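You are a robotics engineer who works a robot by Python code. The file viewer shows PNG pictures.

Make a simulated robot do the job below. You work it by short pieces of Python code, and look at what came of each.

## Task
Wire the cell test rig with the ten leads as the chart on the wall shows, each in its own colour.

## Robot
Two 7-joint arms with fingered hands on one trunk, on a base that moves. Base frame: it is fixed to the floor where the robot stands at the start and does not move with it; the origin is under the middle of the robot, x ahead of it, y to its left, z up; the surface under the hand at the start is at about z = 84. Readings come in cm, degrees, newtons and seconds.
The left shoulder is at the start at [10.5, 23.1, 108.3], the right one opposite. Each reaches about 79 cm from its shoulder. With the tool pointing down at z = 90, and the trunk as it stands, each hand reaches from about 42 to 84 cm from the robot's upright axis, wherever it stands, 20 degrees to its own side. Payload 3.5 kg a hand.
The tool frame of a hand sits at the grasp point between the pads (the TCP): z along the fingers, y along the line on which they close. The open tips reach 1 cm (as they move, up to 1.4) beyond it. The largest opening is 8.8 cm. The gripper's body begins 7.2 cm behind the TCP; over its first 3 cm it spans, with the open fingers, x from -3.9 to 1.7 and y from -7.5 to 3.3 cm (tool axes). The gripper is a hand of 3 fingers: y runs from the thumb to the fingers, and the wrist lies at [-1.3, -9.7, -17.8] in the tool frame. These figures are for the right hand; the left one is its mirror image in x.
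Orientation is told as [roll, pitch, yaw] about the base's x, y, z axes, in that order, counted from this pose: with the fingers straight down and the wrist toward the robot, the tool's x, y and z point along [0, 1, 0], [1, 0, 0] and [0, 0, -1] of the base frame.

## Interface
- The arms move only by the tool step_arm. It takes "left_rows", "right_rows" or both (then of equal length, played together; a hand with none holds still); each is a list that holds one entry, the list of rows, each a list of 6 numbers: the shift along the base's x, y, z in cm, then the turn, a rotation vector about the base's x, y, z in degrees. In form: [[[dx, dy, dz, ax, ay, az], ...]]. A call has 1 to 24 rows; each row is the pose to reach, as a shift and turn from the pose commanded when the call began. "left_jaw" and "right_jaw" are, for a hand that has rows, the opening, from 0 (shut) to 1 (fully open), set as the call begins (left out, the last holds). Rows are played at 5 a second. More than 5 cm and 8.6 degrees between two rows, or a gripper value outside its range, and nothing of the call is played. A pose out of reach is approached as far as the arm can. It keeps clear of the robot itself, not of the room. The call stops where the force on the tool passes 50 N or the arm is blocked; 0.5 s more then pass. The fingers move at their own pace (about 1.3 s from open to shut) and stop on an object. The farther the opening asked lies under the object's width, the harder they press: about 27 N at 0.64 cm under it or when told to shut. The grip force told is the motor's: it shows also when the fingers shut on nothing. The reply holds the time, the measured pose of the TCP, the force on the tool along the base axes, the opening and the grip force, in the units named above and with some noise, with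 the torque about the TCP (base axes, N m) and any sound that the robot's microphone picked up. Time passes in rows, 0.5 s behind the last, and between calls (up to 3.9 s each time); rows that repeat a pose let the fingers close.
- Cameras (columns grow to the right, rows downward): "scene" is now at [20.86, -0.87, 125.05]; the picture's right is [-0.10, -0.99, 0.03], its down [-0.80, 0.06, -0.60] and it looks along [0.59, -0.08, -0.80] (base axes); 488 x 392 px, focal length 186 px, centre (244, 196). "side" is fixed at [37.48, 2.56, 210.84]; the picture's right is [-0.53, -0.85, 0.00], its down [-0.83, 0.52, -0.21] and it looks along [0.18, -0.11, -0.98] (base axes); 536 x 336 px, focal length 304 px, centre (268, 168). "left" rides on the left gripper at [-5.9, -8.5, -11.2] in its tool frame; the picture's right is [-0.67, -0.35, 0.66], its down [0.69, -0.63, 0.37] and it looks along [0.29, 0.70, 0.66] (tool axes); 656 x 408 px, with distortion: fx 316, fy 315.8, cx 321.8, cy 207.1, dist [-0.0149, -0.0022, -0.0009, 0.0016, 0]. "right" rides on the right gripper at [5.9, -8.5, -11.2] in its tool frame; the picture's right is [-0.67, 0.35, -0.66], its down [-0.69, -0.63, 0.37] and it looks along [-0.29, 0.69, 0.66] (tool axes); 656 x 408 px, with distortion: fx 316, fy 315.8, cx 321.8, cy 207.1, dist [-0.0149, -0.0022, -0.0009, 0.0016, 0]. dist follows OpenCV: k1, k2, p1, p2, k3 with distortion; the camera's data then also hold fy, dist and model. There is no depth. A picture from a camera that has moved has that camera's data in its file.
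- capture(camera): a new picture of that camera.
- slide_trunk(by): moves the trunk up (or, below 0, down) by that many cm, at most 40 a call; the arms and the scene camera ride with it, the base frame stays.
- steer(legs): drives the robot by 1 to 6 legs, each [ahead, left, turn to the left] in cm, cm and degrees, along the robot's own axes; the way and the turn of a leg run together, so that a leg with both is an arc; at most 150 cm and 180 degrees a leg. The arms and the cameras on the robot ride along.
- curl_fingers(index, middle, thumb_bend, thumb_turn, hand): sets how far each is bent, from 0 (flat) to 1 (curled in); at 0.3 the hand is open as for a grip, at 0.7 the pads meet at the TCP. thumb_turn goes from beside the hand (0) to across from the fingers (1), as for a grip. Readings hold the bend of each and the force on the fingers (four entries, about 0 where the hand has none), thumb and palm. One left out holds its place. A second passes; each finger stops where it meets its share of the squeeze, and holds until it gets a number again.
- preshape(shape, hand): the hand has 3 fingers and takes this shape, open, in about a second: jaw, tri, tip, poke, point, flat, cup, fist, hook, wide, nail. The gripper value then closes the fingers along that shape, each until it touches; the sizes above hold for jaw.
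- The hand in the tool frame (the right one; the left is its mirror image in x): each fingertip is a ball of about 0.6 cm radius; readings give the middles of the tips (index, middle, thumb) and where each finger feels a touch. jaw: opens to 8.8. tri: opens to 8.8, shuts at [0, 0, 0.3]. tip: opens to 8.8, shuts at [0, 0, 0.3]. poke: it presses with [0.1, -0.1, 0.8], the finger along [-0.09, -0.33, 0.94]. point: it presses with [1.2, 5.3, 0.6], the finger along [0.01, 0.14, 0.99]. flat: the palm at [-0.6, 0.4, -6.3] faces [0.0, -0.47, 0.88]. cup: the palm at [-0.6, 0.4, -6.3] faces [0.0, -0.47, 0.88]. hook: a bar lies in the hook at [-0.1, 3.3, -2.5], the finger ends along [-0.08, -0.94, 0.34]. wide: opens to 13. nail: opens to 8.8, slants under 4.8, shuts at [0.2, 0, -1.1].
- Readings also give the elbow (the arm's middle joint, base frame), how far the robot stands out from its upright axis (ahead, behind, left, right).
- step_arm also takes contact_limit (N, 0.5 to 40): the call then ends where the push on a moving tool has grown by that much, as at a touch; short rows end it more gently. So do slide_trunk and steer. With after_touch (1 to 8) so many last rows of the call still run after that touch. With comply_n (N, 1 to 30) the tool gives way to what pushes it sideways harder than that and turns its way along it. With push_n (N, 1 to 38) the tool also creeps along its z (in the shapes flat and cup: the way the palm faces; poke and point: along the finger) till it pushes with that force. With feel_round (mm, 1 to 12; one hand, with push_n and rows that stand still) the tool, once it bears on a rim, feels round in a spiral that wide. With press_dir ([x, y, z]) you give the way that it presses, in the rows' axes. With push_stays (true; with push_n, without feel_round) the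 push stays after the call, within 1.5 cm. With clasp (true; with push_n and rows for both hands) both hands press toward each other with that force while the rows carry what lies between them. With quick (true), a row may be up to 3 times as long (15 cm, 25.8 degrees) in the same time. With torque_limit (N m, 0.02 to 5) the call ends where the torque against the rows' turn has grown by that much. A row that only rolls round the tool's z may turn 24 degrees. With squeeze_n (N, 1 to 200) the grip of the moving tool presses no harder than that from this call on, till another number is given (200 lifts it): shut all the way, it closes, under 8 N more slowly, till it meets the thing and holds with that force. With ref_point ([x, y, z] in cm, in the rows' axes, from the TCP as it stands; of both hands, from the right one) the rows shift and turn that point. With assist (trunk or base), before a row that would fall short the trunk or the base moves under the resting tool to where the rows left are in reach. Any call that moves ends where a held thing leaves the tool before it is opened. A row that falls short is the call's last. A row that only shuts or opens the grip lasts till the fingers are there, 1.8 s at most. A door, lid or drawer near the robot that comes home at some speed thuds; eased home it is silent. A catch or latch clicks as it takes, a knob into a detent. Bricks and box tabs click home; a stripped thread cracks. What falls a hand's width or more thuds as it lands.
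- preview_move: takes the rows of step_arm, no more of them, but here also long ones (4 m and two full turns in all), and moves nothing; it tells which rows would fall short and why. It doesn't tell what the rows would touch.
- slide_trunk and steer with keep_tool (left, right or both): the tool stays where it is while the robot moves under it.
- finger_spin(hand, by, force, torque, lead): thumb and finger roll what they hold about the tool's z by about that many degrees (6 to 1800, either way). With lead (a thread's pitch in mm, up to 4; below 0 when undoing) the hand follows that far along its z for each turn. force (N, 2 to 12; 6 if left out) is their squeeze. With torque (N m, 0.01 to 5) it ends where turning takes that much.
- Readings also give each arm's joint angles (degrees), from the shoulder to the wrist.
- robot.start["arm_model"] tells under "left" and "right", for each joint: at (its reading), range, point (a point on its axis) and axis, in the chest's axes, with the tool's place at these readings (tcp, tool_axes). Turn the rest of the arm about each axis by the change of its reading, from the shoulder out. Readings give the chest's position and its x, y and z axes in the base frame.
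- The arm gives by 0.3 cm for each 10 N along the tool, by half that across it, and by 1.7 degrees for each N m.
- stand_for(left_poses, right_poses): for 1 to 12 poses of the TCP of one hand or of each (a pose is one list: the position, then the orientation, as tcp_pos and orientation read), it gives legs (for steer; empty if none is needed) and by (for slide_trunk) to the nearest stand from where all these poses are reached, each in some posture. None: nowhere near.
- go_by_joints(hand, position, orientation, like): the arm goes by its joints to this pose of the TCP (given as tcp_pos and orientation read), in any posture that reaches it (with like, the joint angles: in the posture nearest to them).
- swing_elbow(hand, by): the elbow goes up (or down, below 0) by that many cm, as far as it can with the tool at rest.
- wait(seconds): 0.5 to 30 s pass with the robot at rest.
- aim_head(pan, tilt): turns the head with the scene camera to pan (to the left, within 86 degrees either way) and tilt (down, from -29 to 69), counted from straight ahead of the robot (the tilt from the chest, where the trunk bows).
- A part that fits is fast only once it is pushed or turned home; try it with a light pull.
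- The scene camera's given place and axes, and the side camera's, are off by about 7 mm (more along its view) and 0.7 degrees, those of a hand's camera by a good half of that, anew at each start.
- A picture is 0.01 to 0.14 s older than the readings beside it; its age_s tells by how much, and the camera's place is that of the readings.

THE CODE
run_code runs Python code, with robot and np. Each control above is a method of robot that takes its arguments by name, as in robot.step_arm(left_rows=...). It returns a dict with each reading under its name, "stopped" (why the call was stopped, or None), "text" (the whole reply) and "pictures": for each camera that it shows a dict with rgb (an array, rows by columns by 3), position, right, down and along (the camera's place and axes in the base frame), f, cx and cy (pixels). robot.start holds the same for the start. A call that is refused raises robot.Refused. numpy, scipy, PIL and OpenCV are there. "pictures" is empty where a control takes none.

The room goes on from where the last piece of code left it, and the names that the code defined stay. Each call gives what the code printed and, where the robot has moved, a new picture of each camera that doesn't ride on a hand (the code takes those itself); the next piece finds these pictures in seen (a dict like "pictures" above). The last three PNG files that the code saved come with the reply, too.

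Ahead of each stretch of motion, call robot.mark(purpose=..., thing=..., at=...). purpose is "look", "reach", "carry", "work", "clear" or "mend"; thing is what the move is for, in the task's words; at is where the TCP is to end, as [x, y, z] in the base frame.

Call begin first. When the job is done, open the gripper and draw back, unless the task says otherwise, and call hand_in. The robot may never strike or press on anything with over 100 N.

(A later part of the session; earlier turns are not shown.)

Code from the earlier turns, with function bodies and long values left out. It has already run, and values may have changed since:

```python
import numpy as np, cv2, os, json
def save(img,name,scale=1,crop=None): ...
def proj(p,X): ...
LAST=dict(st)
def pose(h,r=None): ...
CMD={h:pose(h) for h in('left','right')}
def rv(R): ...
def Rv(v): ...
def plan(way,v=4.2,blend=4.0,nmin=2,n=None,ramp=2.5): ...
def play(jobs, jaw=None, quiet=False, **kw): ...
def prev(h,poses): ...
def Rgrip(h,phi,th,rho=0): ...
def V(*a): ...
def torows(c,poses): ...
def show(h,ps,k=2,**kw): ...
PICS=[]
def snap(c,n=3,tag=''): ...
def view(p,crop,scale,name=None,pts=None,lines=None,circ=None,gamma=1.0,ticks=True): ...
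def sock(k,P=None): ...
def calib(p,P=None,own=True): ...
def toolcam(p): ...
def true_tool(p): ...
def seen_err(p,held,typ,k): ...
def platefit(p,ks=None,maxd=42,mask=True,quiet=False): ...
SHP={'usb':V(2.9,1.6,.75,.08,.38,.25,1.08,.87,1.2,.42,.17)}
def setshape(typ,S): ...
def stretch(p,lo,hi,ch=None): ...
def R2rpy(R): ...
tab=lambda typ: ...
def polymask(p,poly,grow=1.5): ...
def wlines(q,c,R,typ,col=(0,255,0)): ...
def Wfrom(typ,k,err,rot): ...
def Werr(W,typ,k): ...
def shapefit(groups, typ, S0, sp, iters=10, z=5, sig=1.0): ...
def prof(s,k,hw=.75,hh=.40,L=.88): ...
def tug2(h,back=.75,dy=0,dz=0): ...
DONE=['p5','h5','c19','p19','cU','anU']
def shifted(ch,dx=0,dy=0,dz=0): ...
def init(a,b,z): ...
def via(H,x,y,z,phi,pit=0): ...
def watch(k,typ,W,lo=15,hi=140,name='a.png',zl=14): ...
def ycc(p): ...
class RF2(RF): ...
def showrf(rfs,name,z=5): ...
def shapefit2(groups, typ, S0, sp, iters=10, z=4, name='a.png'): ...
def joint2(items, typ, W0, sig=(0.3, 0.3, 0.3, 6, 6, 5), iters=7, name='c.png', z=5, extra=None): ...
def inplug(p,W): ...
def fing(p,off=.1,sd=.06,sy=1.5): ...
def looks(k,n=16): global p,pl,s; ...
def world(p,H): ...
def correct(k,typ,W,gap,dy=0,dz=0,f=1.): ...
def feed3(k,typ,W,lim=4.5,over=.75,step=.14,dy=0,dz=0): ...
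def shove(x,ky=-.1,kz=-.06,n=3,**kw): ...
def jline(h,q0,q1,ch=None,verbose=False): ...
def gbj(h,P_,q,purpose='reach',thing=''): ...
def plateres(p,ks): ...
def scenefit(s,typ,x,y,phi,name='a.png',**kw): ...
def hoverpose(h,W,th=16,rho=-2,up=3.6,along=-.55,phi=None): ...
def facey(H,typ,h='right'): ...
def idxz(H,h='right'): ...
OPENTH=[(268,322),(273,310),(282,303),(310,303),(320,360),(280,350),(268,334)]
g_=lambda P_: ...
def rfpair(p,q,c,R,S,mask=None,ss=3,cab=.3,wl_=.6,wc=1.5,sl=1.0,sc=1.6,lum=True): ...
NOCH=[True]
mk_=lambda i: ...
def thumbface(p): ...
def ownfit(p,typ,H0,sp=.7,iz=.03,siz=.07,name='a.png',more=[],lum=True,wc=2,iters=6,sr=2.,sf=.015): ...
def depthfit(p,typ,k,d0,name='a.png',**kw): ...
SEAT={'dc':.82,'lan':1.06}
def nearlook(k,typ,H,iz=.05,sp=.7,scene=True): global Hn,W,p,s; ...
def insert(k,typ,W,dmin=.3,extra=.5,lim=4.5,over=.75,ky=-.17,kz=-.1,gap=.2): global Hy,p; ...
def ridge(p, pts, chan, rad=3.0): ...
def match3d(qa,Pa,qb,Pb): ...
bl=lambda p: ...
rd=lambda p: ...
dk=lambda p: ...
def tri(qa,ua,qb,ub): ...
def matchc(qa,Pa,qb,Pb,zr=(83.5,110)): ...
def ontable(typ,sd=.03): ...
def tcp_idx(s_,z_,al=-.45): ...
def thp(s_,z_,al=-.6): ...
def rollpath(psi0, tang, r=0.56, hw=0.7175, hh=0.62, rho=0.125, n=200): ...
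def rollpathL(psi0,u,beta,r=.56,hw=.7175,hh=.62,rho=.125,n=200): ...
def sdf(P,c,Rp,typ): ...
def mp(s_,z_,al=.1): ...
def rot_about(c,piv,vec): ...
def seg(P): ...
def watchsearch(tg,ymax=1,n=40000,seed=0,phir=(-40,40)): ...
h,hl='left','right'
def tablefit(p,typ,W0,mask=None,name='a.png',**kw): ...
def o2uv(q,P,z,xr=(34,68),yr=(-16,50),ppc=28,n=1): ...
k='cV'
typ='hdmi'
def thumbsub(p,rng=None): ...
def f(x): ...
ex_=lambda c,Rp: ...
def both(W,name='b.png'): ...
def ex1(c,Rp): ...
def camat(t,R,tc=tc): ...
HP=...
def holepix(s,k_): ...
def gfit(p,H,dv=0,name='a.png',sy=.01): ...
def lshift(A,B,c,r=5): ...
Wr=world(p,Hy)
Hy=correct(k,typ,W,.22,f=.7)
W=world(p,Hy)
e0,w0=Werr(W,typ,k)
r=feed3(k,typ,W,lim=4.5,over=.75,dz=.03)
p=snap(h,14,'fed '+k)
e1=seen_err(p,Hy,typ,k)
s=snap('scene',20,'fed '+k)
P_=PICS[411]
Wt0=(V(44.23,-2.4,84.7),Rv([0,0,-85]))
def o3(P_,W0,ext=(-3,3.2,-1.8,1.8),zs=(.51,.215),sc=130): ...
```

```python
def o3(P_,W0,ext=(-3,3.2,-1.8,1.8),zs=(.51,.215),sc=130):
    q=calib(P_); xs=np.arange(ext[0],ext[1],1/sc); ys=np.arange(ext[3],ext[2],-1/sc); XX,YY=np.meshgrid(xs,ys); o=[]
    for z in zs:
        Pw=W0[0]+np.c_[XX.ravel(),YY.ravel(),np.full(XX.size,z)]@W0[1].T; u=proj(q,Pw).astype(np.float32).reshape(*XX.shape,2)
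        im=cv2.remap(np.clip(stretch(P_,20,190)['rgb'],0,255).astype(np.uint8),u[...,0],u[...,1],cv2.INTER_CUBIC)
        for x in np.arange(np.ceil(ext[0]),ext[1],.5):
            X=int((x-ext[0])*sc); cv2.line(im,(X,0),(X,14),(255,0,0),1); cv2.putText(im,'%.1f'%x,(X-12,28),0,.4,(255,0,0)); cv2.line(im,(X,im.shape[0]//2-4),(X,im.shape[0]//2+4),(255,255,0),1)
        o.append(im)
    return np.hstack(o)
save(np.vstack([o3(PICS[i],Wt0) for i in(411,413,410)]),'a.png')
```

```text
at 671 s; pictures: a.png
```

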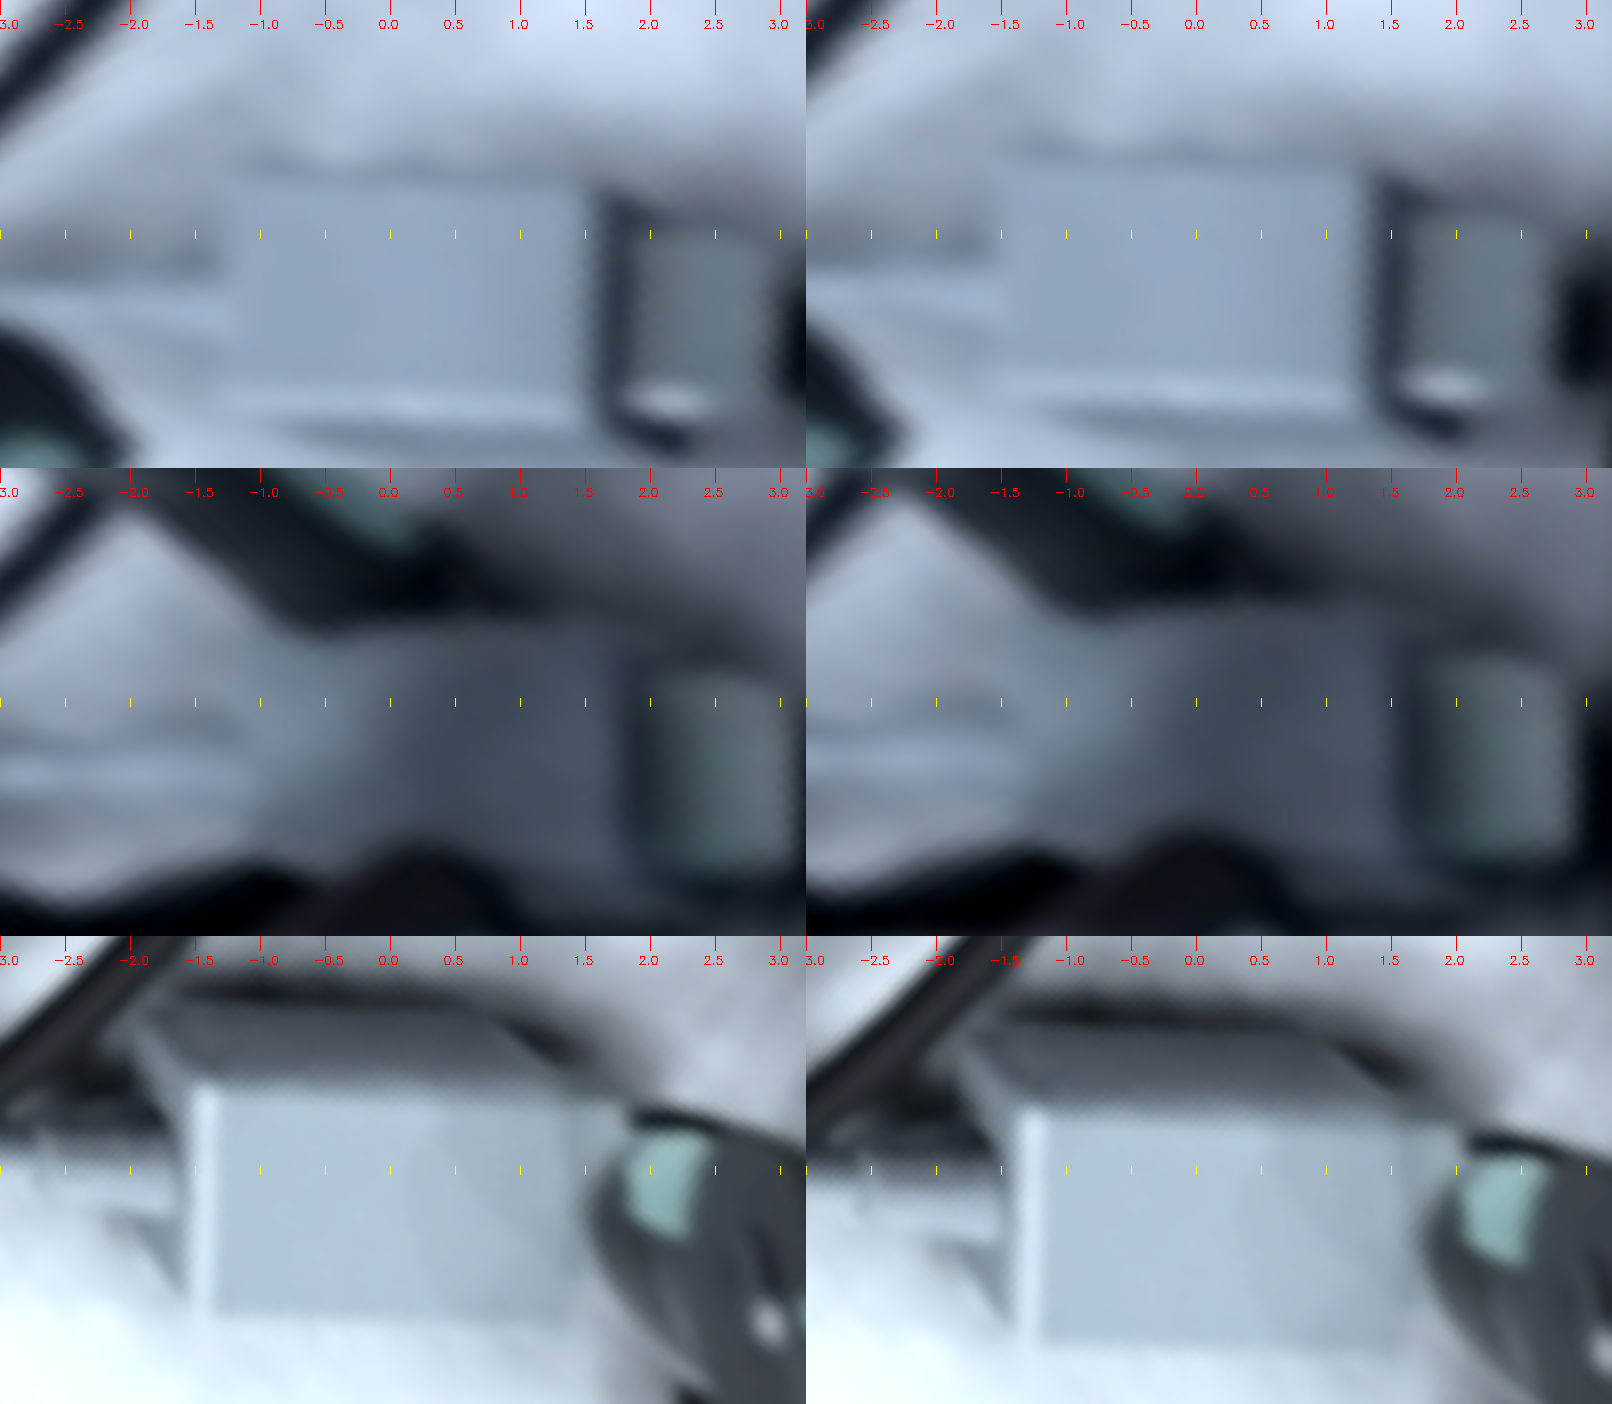

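```python
SEAT['hdmi']=.95
r=shove(SEAT[typ]-e1[0][0]+.65,ky=-.12,kz=-.1); p=snap(h,14,'home '+k); platefit(p,quiet=True); print('seen',seen_err(p,Hy,typ,k))
s=snap('scene',20,'home '+k); platefit(s,maxd=90,mask=False,quiet=True); both(world(p,Hy))
```

```text
left tcp [64.25, 36.55, 88.63] [14.9, 3.3, -91.2] F [-14.4, -1.6, 1.3] M [0.01, 0.03, -0.01] w 0.97 g 27.3 ff [18.0, 10.7, 0.0, 0.1, 27.7, 0.0]
   q [78.8, 24.4, -30.2, 67.2, -139.6, 96.7, 96.5] elbow [38.68, 61.49, 97.27] tips [[-0.49, 1.1, 0.32], [0.97, 1.02, 0.39], [-0.26, -1.61, 0.29]]
   stopped: None | clock: 671.9 | left joints allow a turn about the tool's z of: [40.0, -50.0] | heard: snap
moved [ 1.03 -0.15  0.15] F [-14.4, -1.6, 1.3] ['heard: snap']
seen (array([1.18, 0.03, 0.07]), array([-0.23,  0.61, -0.65]))
at 672 s; pictures: scene, side, b.png
```

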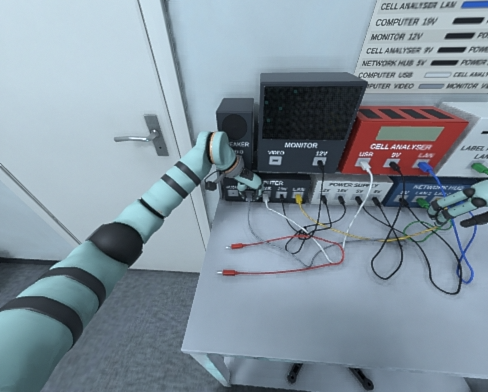

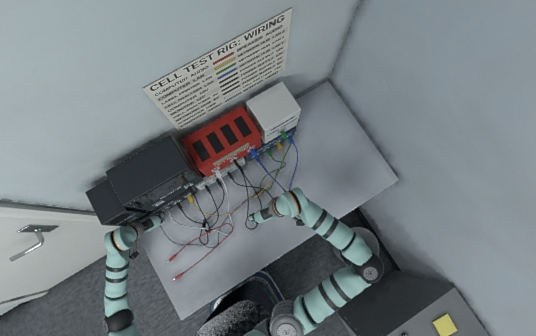

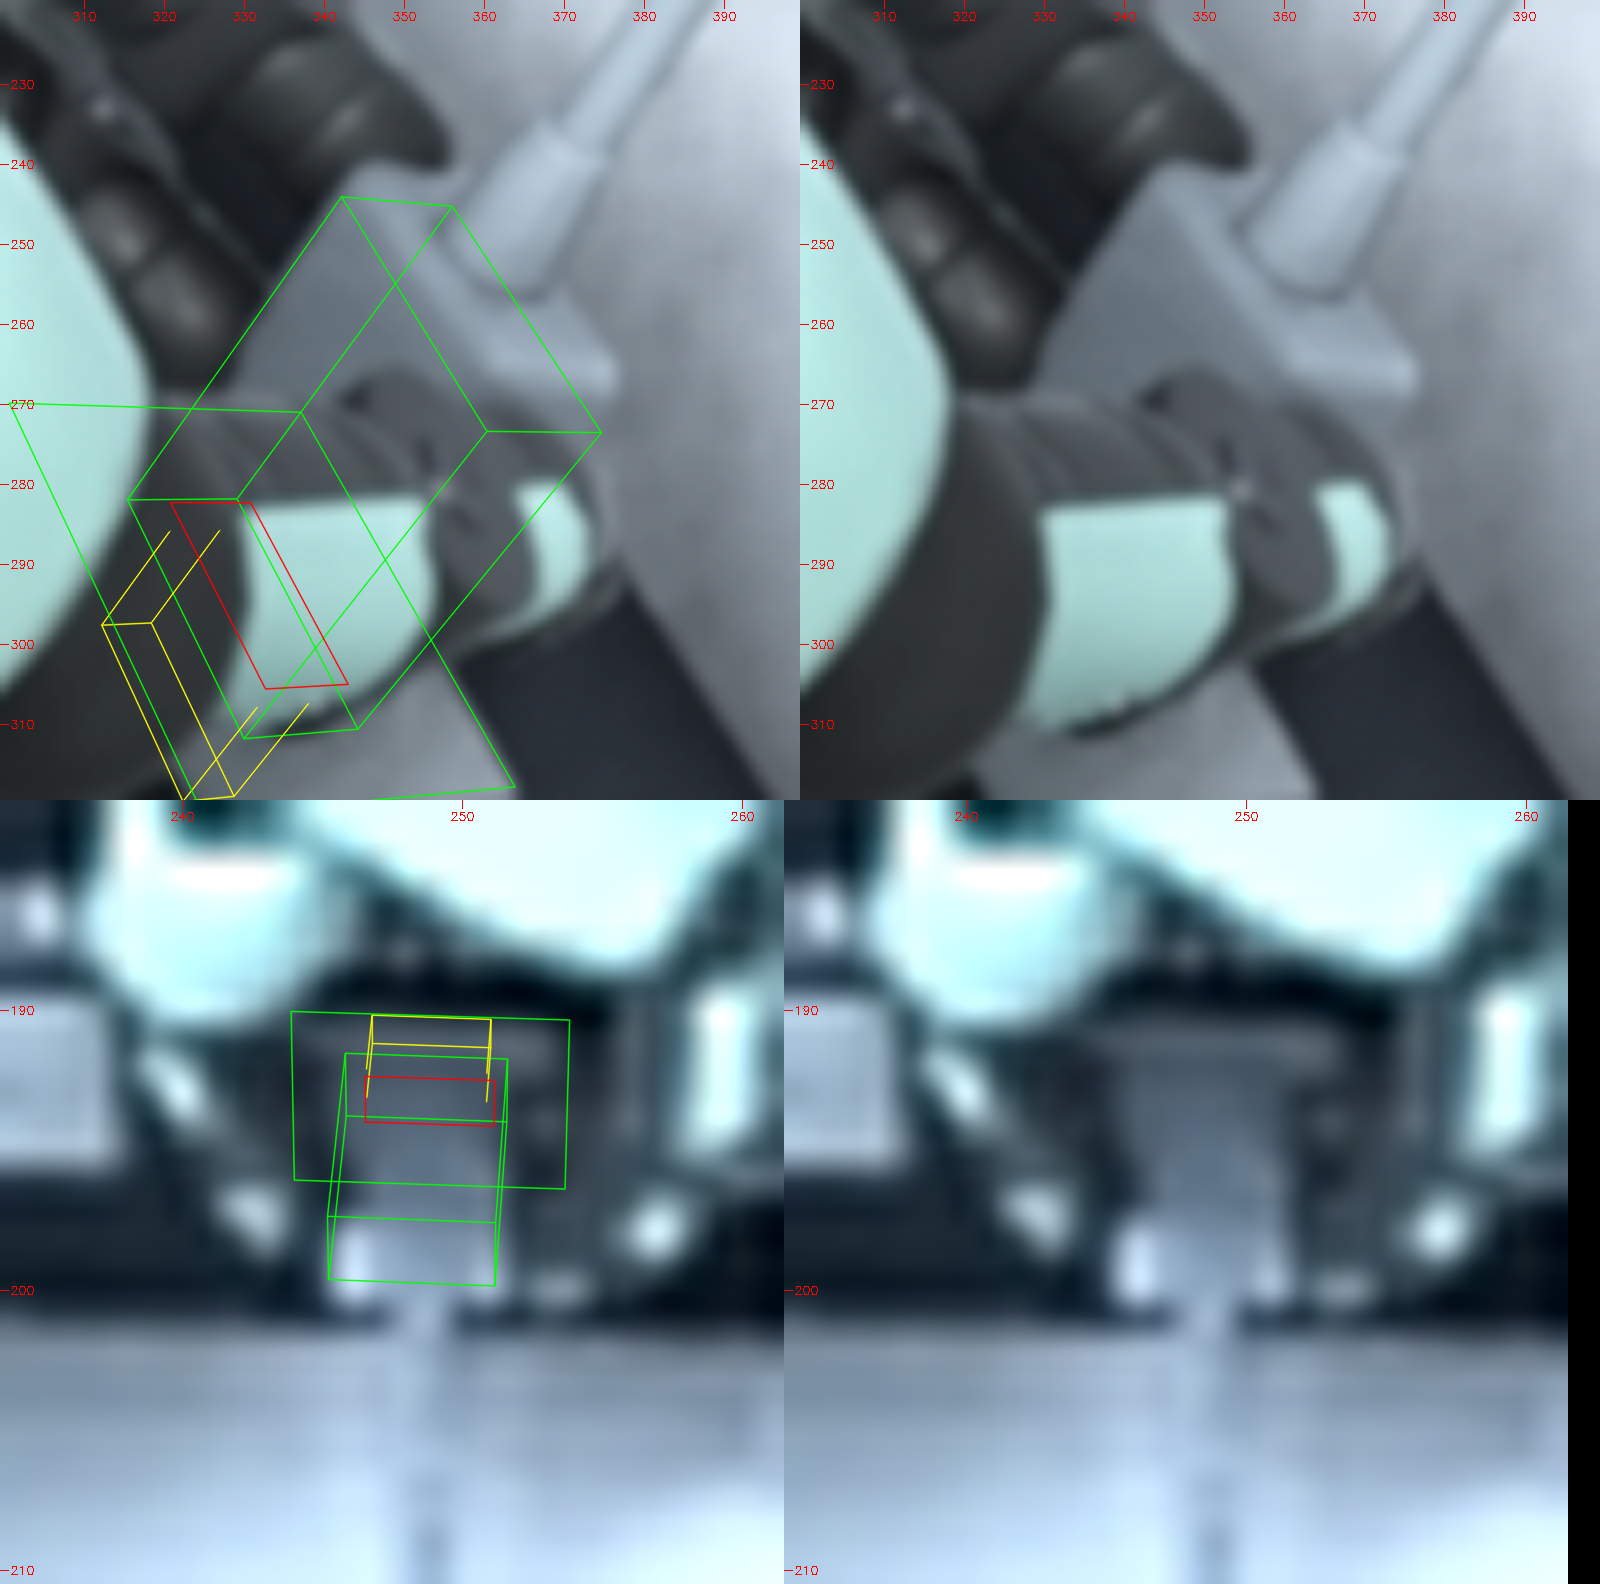

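```python
robot.mark(purpose='work',thing='light pull on the grey plug in cV',at=[63.6,36.6,88.6])
r=tug2(h,1.05,-.13,.12)
s=snap('scene',30,'red'); platefit(s,maxd=90,mask=False,quiet=True); pl=snap('right',20,'red')
NOCH[0]=False
setshape('aud',(2.9,1.15,1.15,.1,.39,.25,1.0,1.3,.35,.35,.19))
Wr1=scenefit(s,'aud',48.4,39.3,100,name='a.png'); Wr2=scenefit(s,'aud',41.2,40.6,90,name='b.png')
q=calib(pl); save(np.hstack([view(stretch(pl,10,220),(270,50,335,135),10,lines=wlines(q,*Wr1,'aud')+wlines(q,*Wr2,'aud')),view(stretch(pl,10,220),(270,50,335,135),10)]),'c.png')
```

```text
pull [4.7, 1.9, -0.1] moved -0.49 []
change [ 0.08  0.13 -0.01 -0.64  0.42  3.79] +- [0.02 0.02 0.03 0.96 0.94 0.93] tip sd [0.05 0.05] rms [2.6]
[48.26 39.36 84.76] [ -0.62   0.44 103.79]
change [-0.06  0.26  0.   -0.45 -0.03  3.3 ] +- [0.02 0.02 0.03 0.97 0.9  0.75] tip sd [0.05 0.05] rms [2.7]
[40.94 40.54 84.77] [-0.45 -0.01 93.3 ]
at 673 s; pictures: scene, side, a.png, b.png, c.png
```

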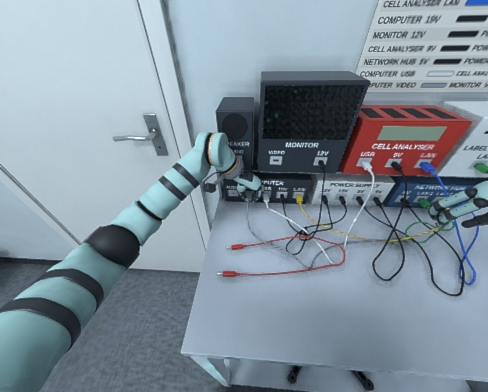

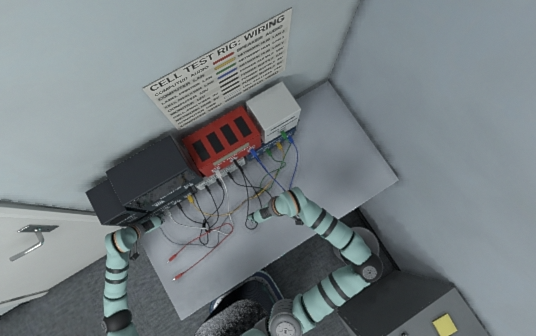

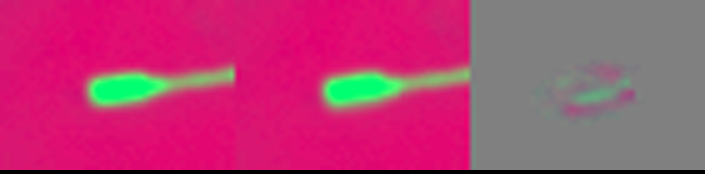

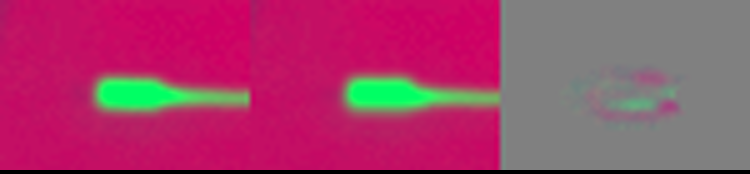

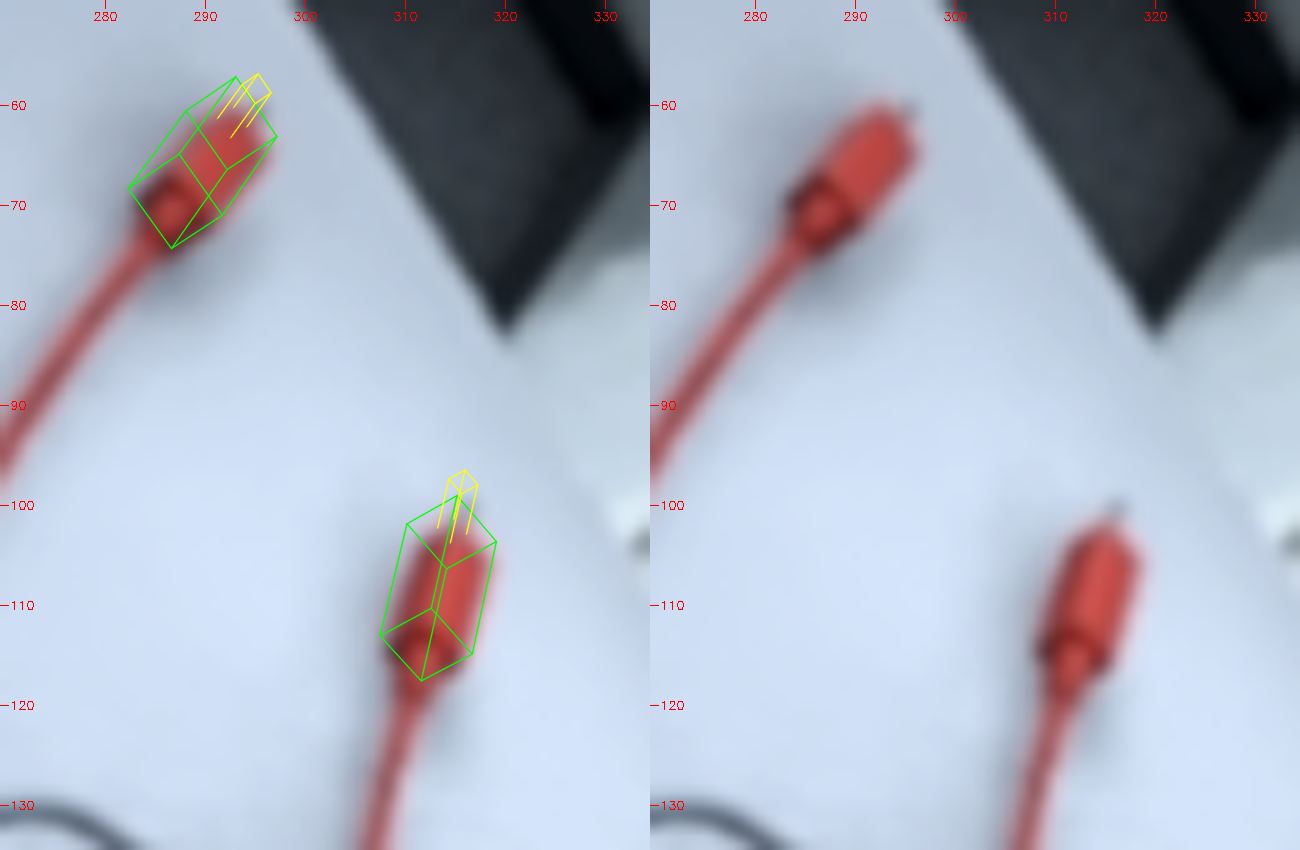

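```python
DONE.append('cV'); print(DONE)
tl=toolcam(p); HPL=HP*[-1,1]+[2*321.8,0]; HPL=HPL.astype(np.float32); res=[]
for x in (54,57,60,63):
  for y in (56,58,61):
    for z in (88,91,94):
      for ph in (0,10,20,30):
        for th in (5,15,25):
            R=Rgrip('left',ph,th,-2); t=V(x,y,z); q=camat(t,R,tl); u=proj(q,np.array([sock('cA'),sock('cA')-V(4,0,0),sock('spk'),sock('spk')-V(4,0,0)]))
            d=min(-cv2.pointPolygonTest(HPL,(float(a),float(b)),True) for a,b in u)
            if d>20 and u.min()>25 and u[:,0].max()<630:
                v=sock('cA')-q['position']; res.append((round(np.linalg.norm(v),1),x,y,z,ph,th,round(d),u[[0,2]].round().tolist(),q['position'].round()))
res.sort(key=lambda r:r[0])
for r_ in res[:14]: print(r_)
hov=hoverpose('right',Wr1,th=15,rho=-2,up=3.8)
wayR=[CMD['right'],(V(43,20,101),Rgrip('right',50,14,-2)),(V(46.5,36,98),Rgrip('right',98,15,-2)),hov]
psR=plan(wayR,blend=6,v=4); show('right',psR); prev('right',psR)
```

```text
['p5', 'h5', 'c19', 'p19', 'cU', 'anU', 'h2', 'cL', 'h1', 'prL', 'p9', 'an9', 'h3', 'anL', 'p12', 'mon12', 'cV']
(np.float64(26.9), 63, 56, 88, 10, 25, 37, [[276.0, 138.0], [98.0, 95.0]], array([51., 63., 96.]))
(np.float64(27.9), 60, 56, 88, 20, 25, 37, [[272.0, 137.0], [101.0, 91.0]], array([47., 61., 96.]))
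(np.float64(27.9), 63, 56, 91, 10, 25, 46, [[309.0, 144.0], [147.0, 104.0]], array([51., 63., 99.]))
(np.float64(28.1), 63, 56, 91, 10, 15, 40, [[305.0, 150.0], [149.0, 83.0]], array([ 53.,  64., 101.]))
(np.float64(28.9), 60, 56, 91, 20, 25, 46, [[305.0, 142.0], [148.0, 100.0]], array([47., 61., 99.]))
(np.float64(29.0), 60, 56, 91, 20, 15, 39, [[300.0, 148.0], [150.0, 79.0]], array([ 49.,  62., 101.]))
(np.float64(29.1), 57, 56, 88, 30, 25, 43, [[269.0, 128.0], [104.0, 81.0]], array([44., 59., 96.]))
(np.float64(29.2), 60, 56, 94, 30, 25, 78, [[344.0, 122.0], [196.0, 72.0]], array([ 47.,  59., 102.]))
(np.float64(29.3), 63, 56, 94, 10, 25, 38, [[339.0, 149.0], [192.0, 112.0]], array([ 51.,  63., 102.]))
(np.float64(29.5), 63, 58, 91, 10, 25, 56, [[304.0, 130.0], [150.0, 89.0]], array([51., 65., 99.]))
(np.float64(29.6), 63, 56, 94, 10, 15, 47, [[332.0, 159.0], [193.0, 99.0]], array([ 53.,  64., 104.]))
(np.float64(29.8), 63, 56, 94, 10, 5, 35, [[324.0, 168.0], [197.0, 86.0]], array([ 55.,  64., 105.]))
(np.float64(30.1), 57, 56, 91, 30, 25, 51, [[300.0, 134.0], [150.0, 90.0]], array([44., 59., 99.]))
(np.float64(30.2), 57, 56, 91, 30, 15, 44, [[296.0, 139.0], [152.0, 70.0]], array([ 45.,  60., 101.]))
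[ 43.9   0.9 102.1] [104. 112. -80. 111. -61.  80.  84.] 0.0 el [ 13. -18. 117.] wr [ 41.  -9. 119.]
[ 43.7   5.  101.9] [ 95. 106. -69. 112. -61.  83.  79.] 0.0 el [ 17. -17. 116.] wr [ 43.  -6. 119.]
[ 43.5  10.1 101.6] [ 93.  96. -64. 112. -63.  87.  73.] 0.0 el [ 21. -16. 115.] wr [ 45.  -1. 119.]
[ 43.2  15.3 101.3] [ 96.  86. -64. 110. -65.  92.  68.] 0.0 el [ 26. -14. 114.] wr [ 47.   5. 118.]
[ 43.2  20.4 100.9] [100.  74. -67. 106. -67.  97.  60.] 0.0 el [ 31. -10. 114.] wr [ 49.  12. 118.]
[ 44.1  25.2 100. ] [106.  62. -73.  97. -69. 103.  47.] 0.0 el [ 35.  -5. 115.] wr [ 52.  18. 117.]
[45.2 30.  99.1] [112.  49. -80.  86. -70. 111.  31.] 0.0 el [ 38.   1. 115.] wr [ 55.  25. 116.]
[46.3 34.8 98.1] [118.  35. -89.  71. -72. 121.   9.] 0.0 el [ 40.   9. 116.] wr [ 57.  32. 115.]
[47.8 37.9 91.8] [115.  23. -95.  58. -76. 124.  -5.] 0.0 el [ 40.  15. 113.] wr [ 59.  37. 109.]
[48.3 38.7 89. ] [113.  18. -97.  52. -78. 125. -10.] 0.0 el [ 40.  17. 111.] wr [ 59.  38. 106.]
19 rows; max step 3.8 7.26 7.26
right hand would fall short: row 18, 19 (row 18: the arm would meet the other arm; short by 2.1 cm and 1.0 degrees; the last pose is in reach with the trunk moved by -5.0 cm; with assist the robot looks for a place from which the rows are in reach)
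right fingertips at the last pose, as now bent (base frame): [[46.4, 38.2, 88.7], [46.1, 39.6, 89.0], [50.5, 39.7, 88.8]]
at 673 s; pictures: scene, side
```

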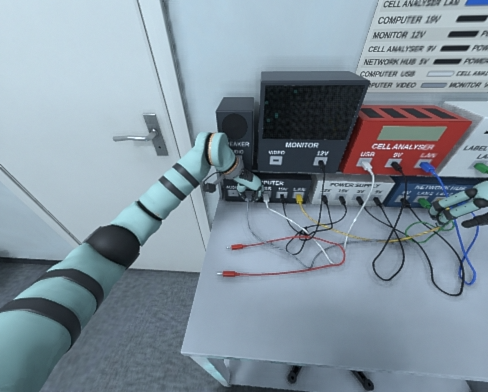

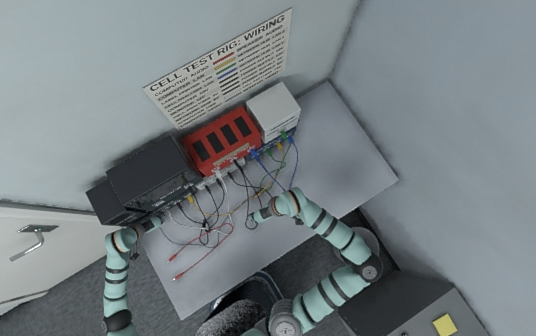

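```python
c=CMD['left']; PARKL=(V(60,57,91.5),Rgrip('left',18,24,-2))
psL=[c,c]+plan([c,(c[0]+V(-1.8,0.2,3.8),c[1]),(V(60.5,46,93),Rgrip('left',8,19,-2)),PARKL],blend=2.5,v=3.5); show('left',psL,k=3)
rr=robot.preview_move(left_rows=[torows(CMD['left'],psL+[psL[-1]]*(len(psR)-len(psL)))],right_rows=[torows(CMD['right'],psR)]); print(rr['text'])
if 'short' not in rr['text']:
    robot.mark(purpose='reach',thing='red lead, first plug (left hand lets go of the grey plug)',at=[round(float(x),1) for x in hov[0]])
    r=play({'left':psL,'right':psR},jaw={'left':.34,'right':.34})
    h='right'; hl='left'; typ='aud'; k='cA'
    pH=p=snap(h,24,'hover red1'); pl=snap('left',16,'red1')
    save(np.hstack([view(stretch(p,10,220),(150,120,450,408),3,lines=wlines(calib(p),*Wr1,typ)),view(stretch(p,10,220),(205,235,301,331),9)]),'a.png'); save(view(pl,(0,0,656,408),2),'b.png')
```

```text
[63.2 36.8 89.1] [  93.   40.  -66.   72. -100.   69.  112.] 0.0 el [ 40.  66. 106.] wr [ 60.  45. 107.]
[61.  42.  92.7] [ 96.  55. -71.  88. -94.  60. 122.] 0.0 el [ 37.  72. 110.] wr [ 56.  51. 110.]
[60.3 51.4 92.3] [ 90.  72. -70. 100. -95.  51. 129.] 0.0 el [ 32.  79. 110.] wr [ 53.  60. 109.]
[60.  57.  91.5] [ 84.  79. -68. 103. -96.  47. 130.] 0.0 el [ 28.  82. 110.] wr [ 51.  65. 108.]
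12 rows; max step 3.23 3.92 3.92
every row is in reach
left fingertips at the last pose, as now bent (base frame): [[60.1, 55.9, 91.1], [61.6, 56.4, 91.7], [59.9, 58.6, 91.3]]
right fingertips at the last pose, as now bent (base frame): [[46.4, 38.2, 88.7], [46.1, 39.6, 89.0], [50.5, 39.7, 88.8]]
left tcp [60.12, 56.88, 91.54] [23.4, -2.3, -72.0] F [-0.5, -0.4, 0.2] M [0.0, 0.01, -0.01] w 2.9 g 0.0 ff [0.0, 0.0, 0.0, 0.0, 0.1, 0.1]
   q [53.8, 49.2, -9.9, 101.9, -139.6, 96.1, 108.9] elbow [29.91, 76.74, 92.82] tips [[-0.53, 2.06, 0.24], [0.9, 2.14, 0.31], [0.0, -2.12, 0.37]]
right tcp [48.26, 39.12, 89.07] [-15.0, -1.8, -166.1] F [0.3, 0.0, 0.3] M [0.01, -0.05, 0.02] w 3.11 g 0.0 ff [0.0, 0.1, 0.0, 0.1, 0.0, 0.1]
   q [114.3, 19.0, -96.8, 53.9, -76.0, 123.4, -7.7] elbow [40.25, 16.7, 111.86] tips [[0.47, 2.11, 0.26], [-0.91, 2.09, 0.38], [0.03, -2.12, 0.2]]
   stopped: None | clock: 678.6 | left joints allow a turn about the tool's z of: [150.0, -40.0] | right joints allow a turn about the tool's z of: [190.0, -360.0]
at 679 s; pictures: scene, side, a.png, b.png
```

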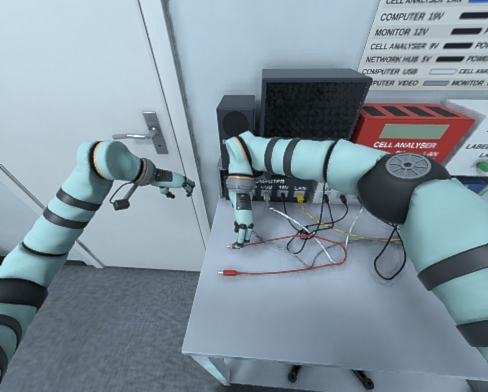

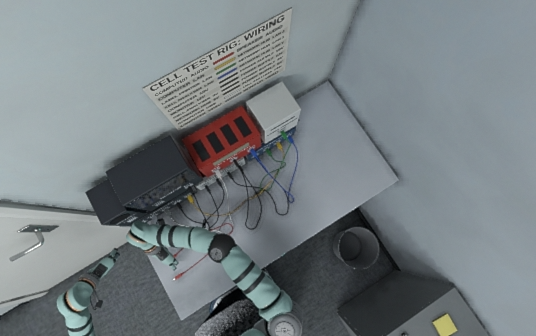

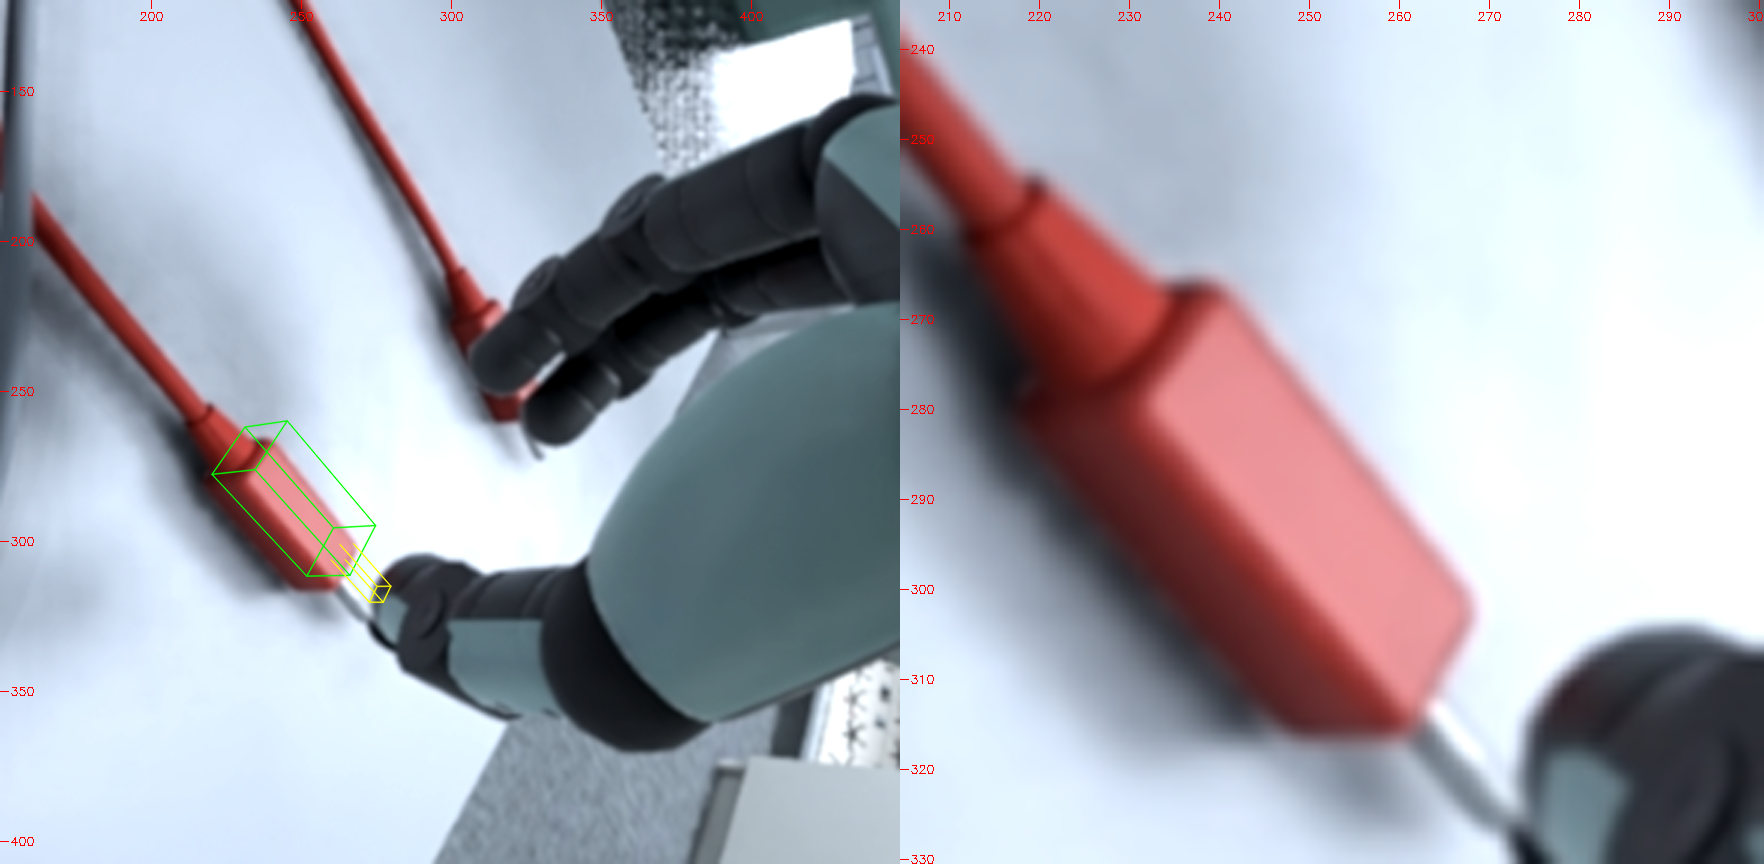

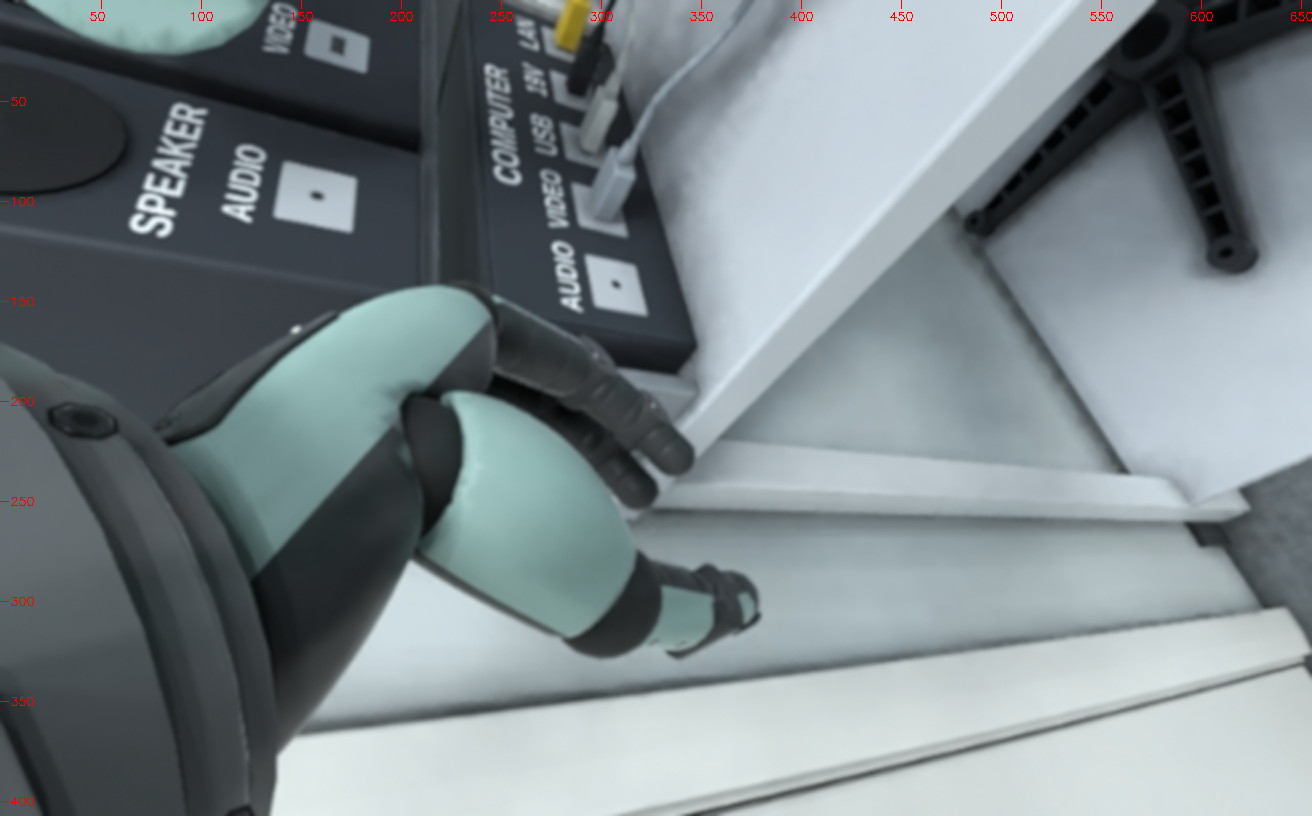

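```python
print(CMD['right'][0],pose('right')[0],true_tool(p)[0], calib(p)['position'])
m=polymask(p,OPENTH,2)
setshape('aud',(2.9,1.05,1.05,.1,.39,.25,1.0,1.3,.35,.35,.19))
W0=(Wr1[0]+V(.35,.15,-.05),Rv([0,0,104]))
W=tablefit(p,typ,W0)
S,Ws=shapefit2([(W,[(p,m)],V(.3,.3,.02,1,1,4))],typ,SHP[typ].copy(),V(.2,.15,.15,.04,.03,.03,.1,.2,.03,.03,.02),name='b.png'); W=Ws[0]; print(W[0],R2rpy(W[1]))
```

```text
[48.34 38.73 88.98] [48.26 39.12 89.07] [48.26 39.12 89.07] [58.16 32.66 97.82]
change [-0.11 -0.01  0.03 -1.26  0.37 -2.45] +- [0.01 0.01 0.01 0.28 0.18 0.12] tip sd [0.01 0.01] rms [2.5, 2.5]
[48.64 39.4  84.74] [ -1.27   0.34 101.55]
shape [2.897, 1.033, 1.097, 0.095, 0.387, 0.257, 1.026, 1.299, 0.283, 0.359, 0.19] 
 +- [0.02 0.01 0.01 0.01 0.01 0.01 0.02 0.2  0.02 0.03 0.01]
[[-0.   -0.   -0.01  0.59  0.1   0.09]] [1.7, 3.2]
[48.65 39.4  84.73] [ -0.68   0.45 101.63]
at 679 s; pictures: a.png, b.png
```

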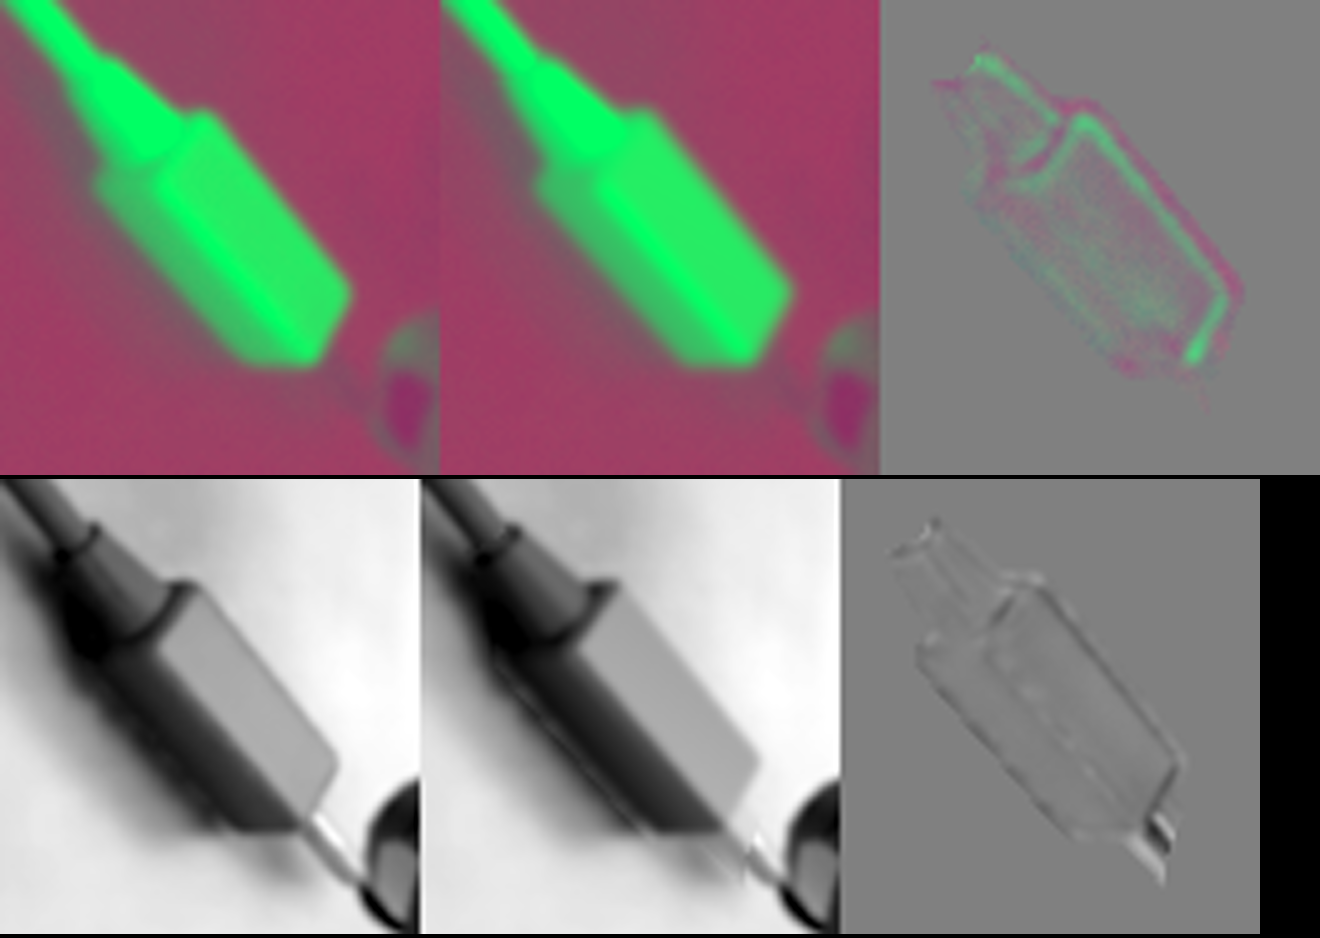

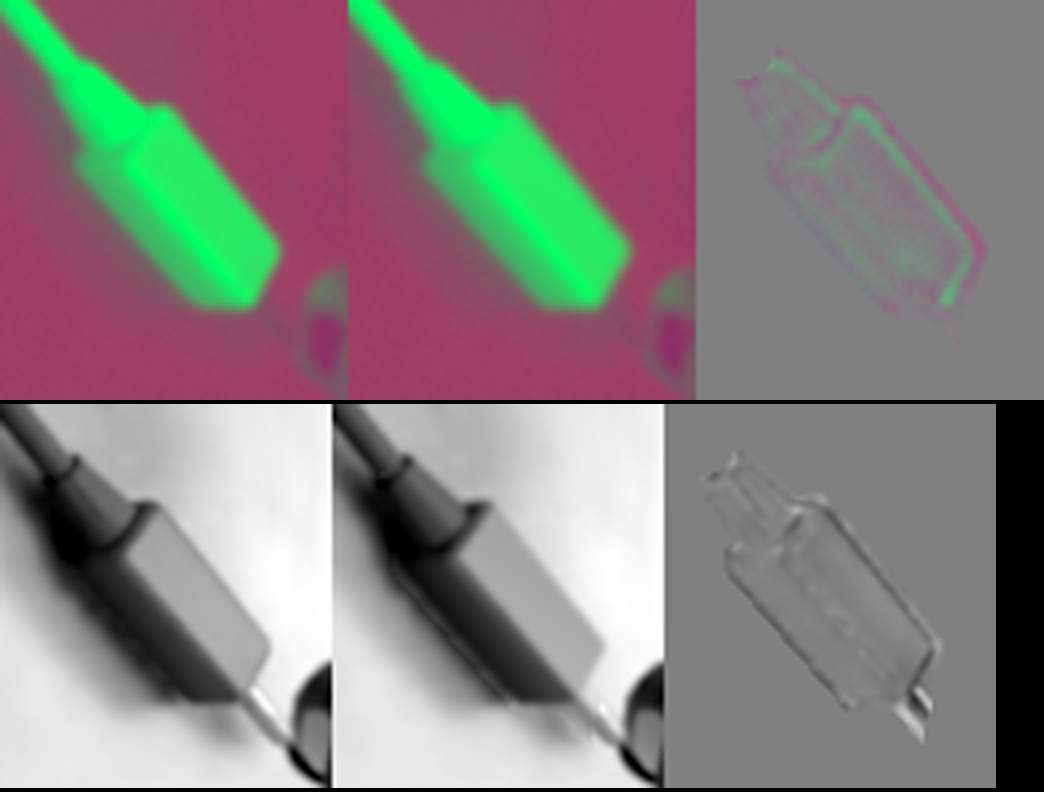

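```python
print(toolcam(p)['position'],toolcam(PICS[419])['position'],toolcam(PICS[411])['position'])
setshape('aud',(2.9,1.07,1.07,.095,.39,.257,1.02,1.4,.35,.35,.19))
Wn=(Wr2[0]+V(.35,.05,-.05),Rv([0,0,92]))
mf=polymask(p,[(305,236),(320,220),(335,204),(420,150),(430,260),(350,262),(334,270),(325,264),(323,252),(312,251)],2)
Wn=tablefit(p,typ,Wn,mask=mf,name='a.png')
q=calib(p); save(np.hstack([view(stretch(p,10,220),(285,195,345,285),10,lines=wlines(q,*Wn,typ)),view(stretch(p,10,220),(285,195,345,285),10),view(stretch(p,10,220),(230,260,290,350),10,lines=wlines(q,*W,typ))]),'b.png')
```

```text
[  6.02  -7.77 -10.93] [  6.02  -7.77 -10.93] [  6.02  -7.77 -10.93]
change [ 0.02  0.02 -0.05  2.13  2.22  1.08] +- [0.01 0.02 0.02 1.27 0.35 0.4 ] tip sd [0.03 0.02] rms [2.6, 3.3]
[41.27 40.61 84.67] [ 2.15  2.2  93.12]
at 679 s; pictures: a.png, b.png
```

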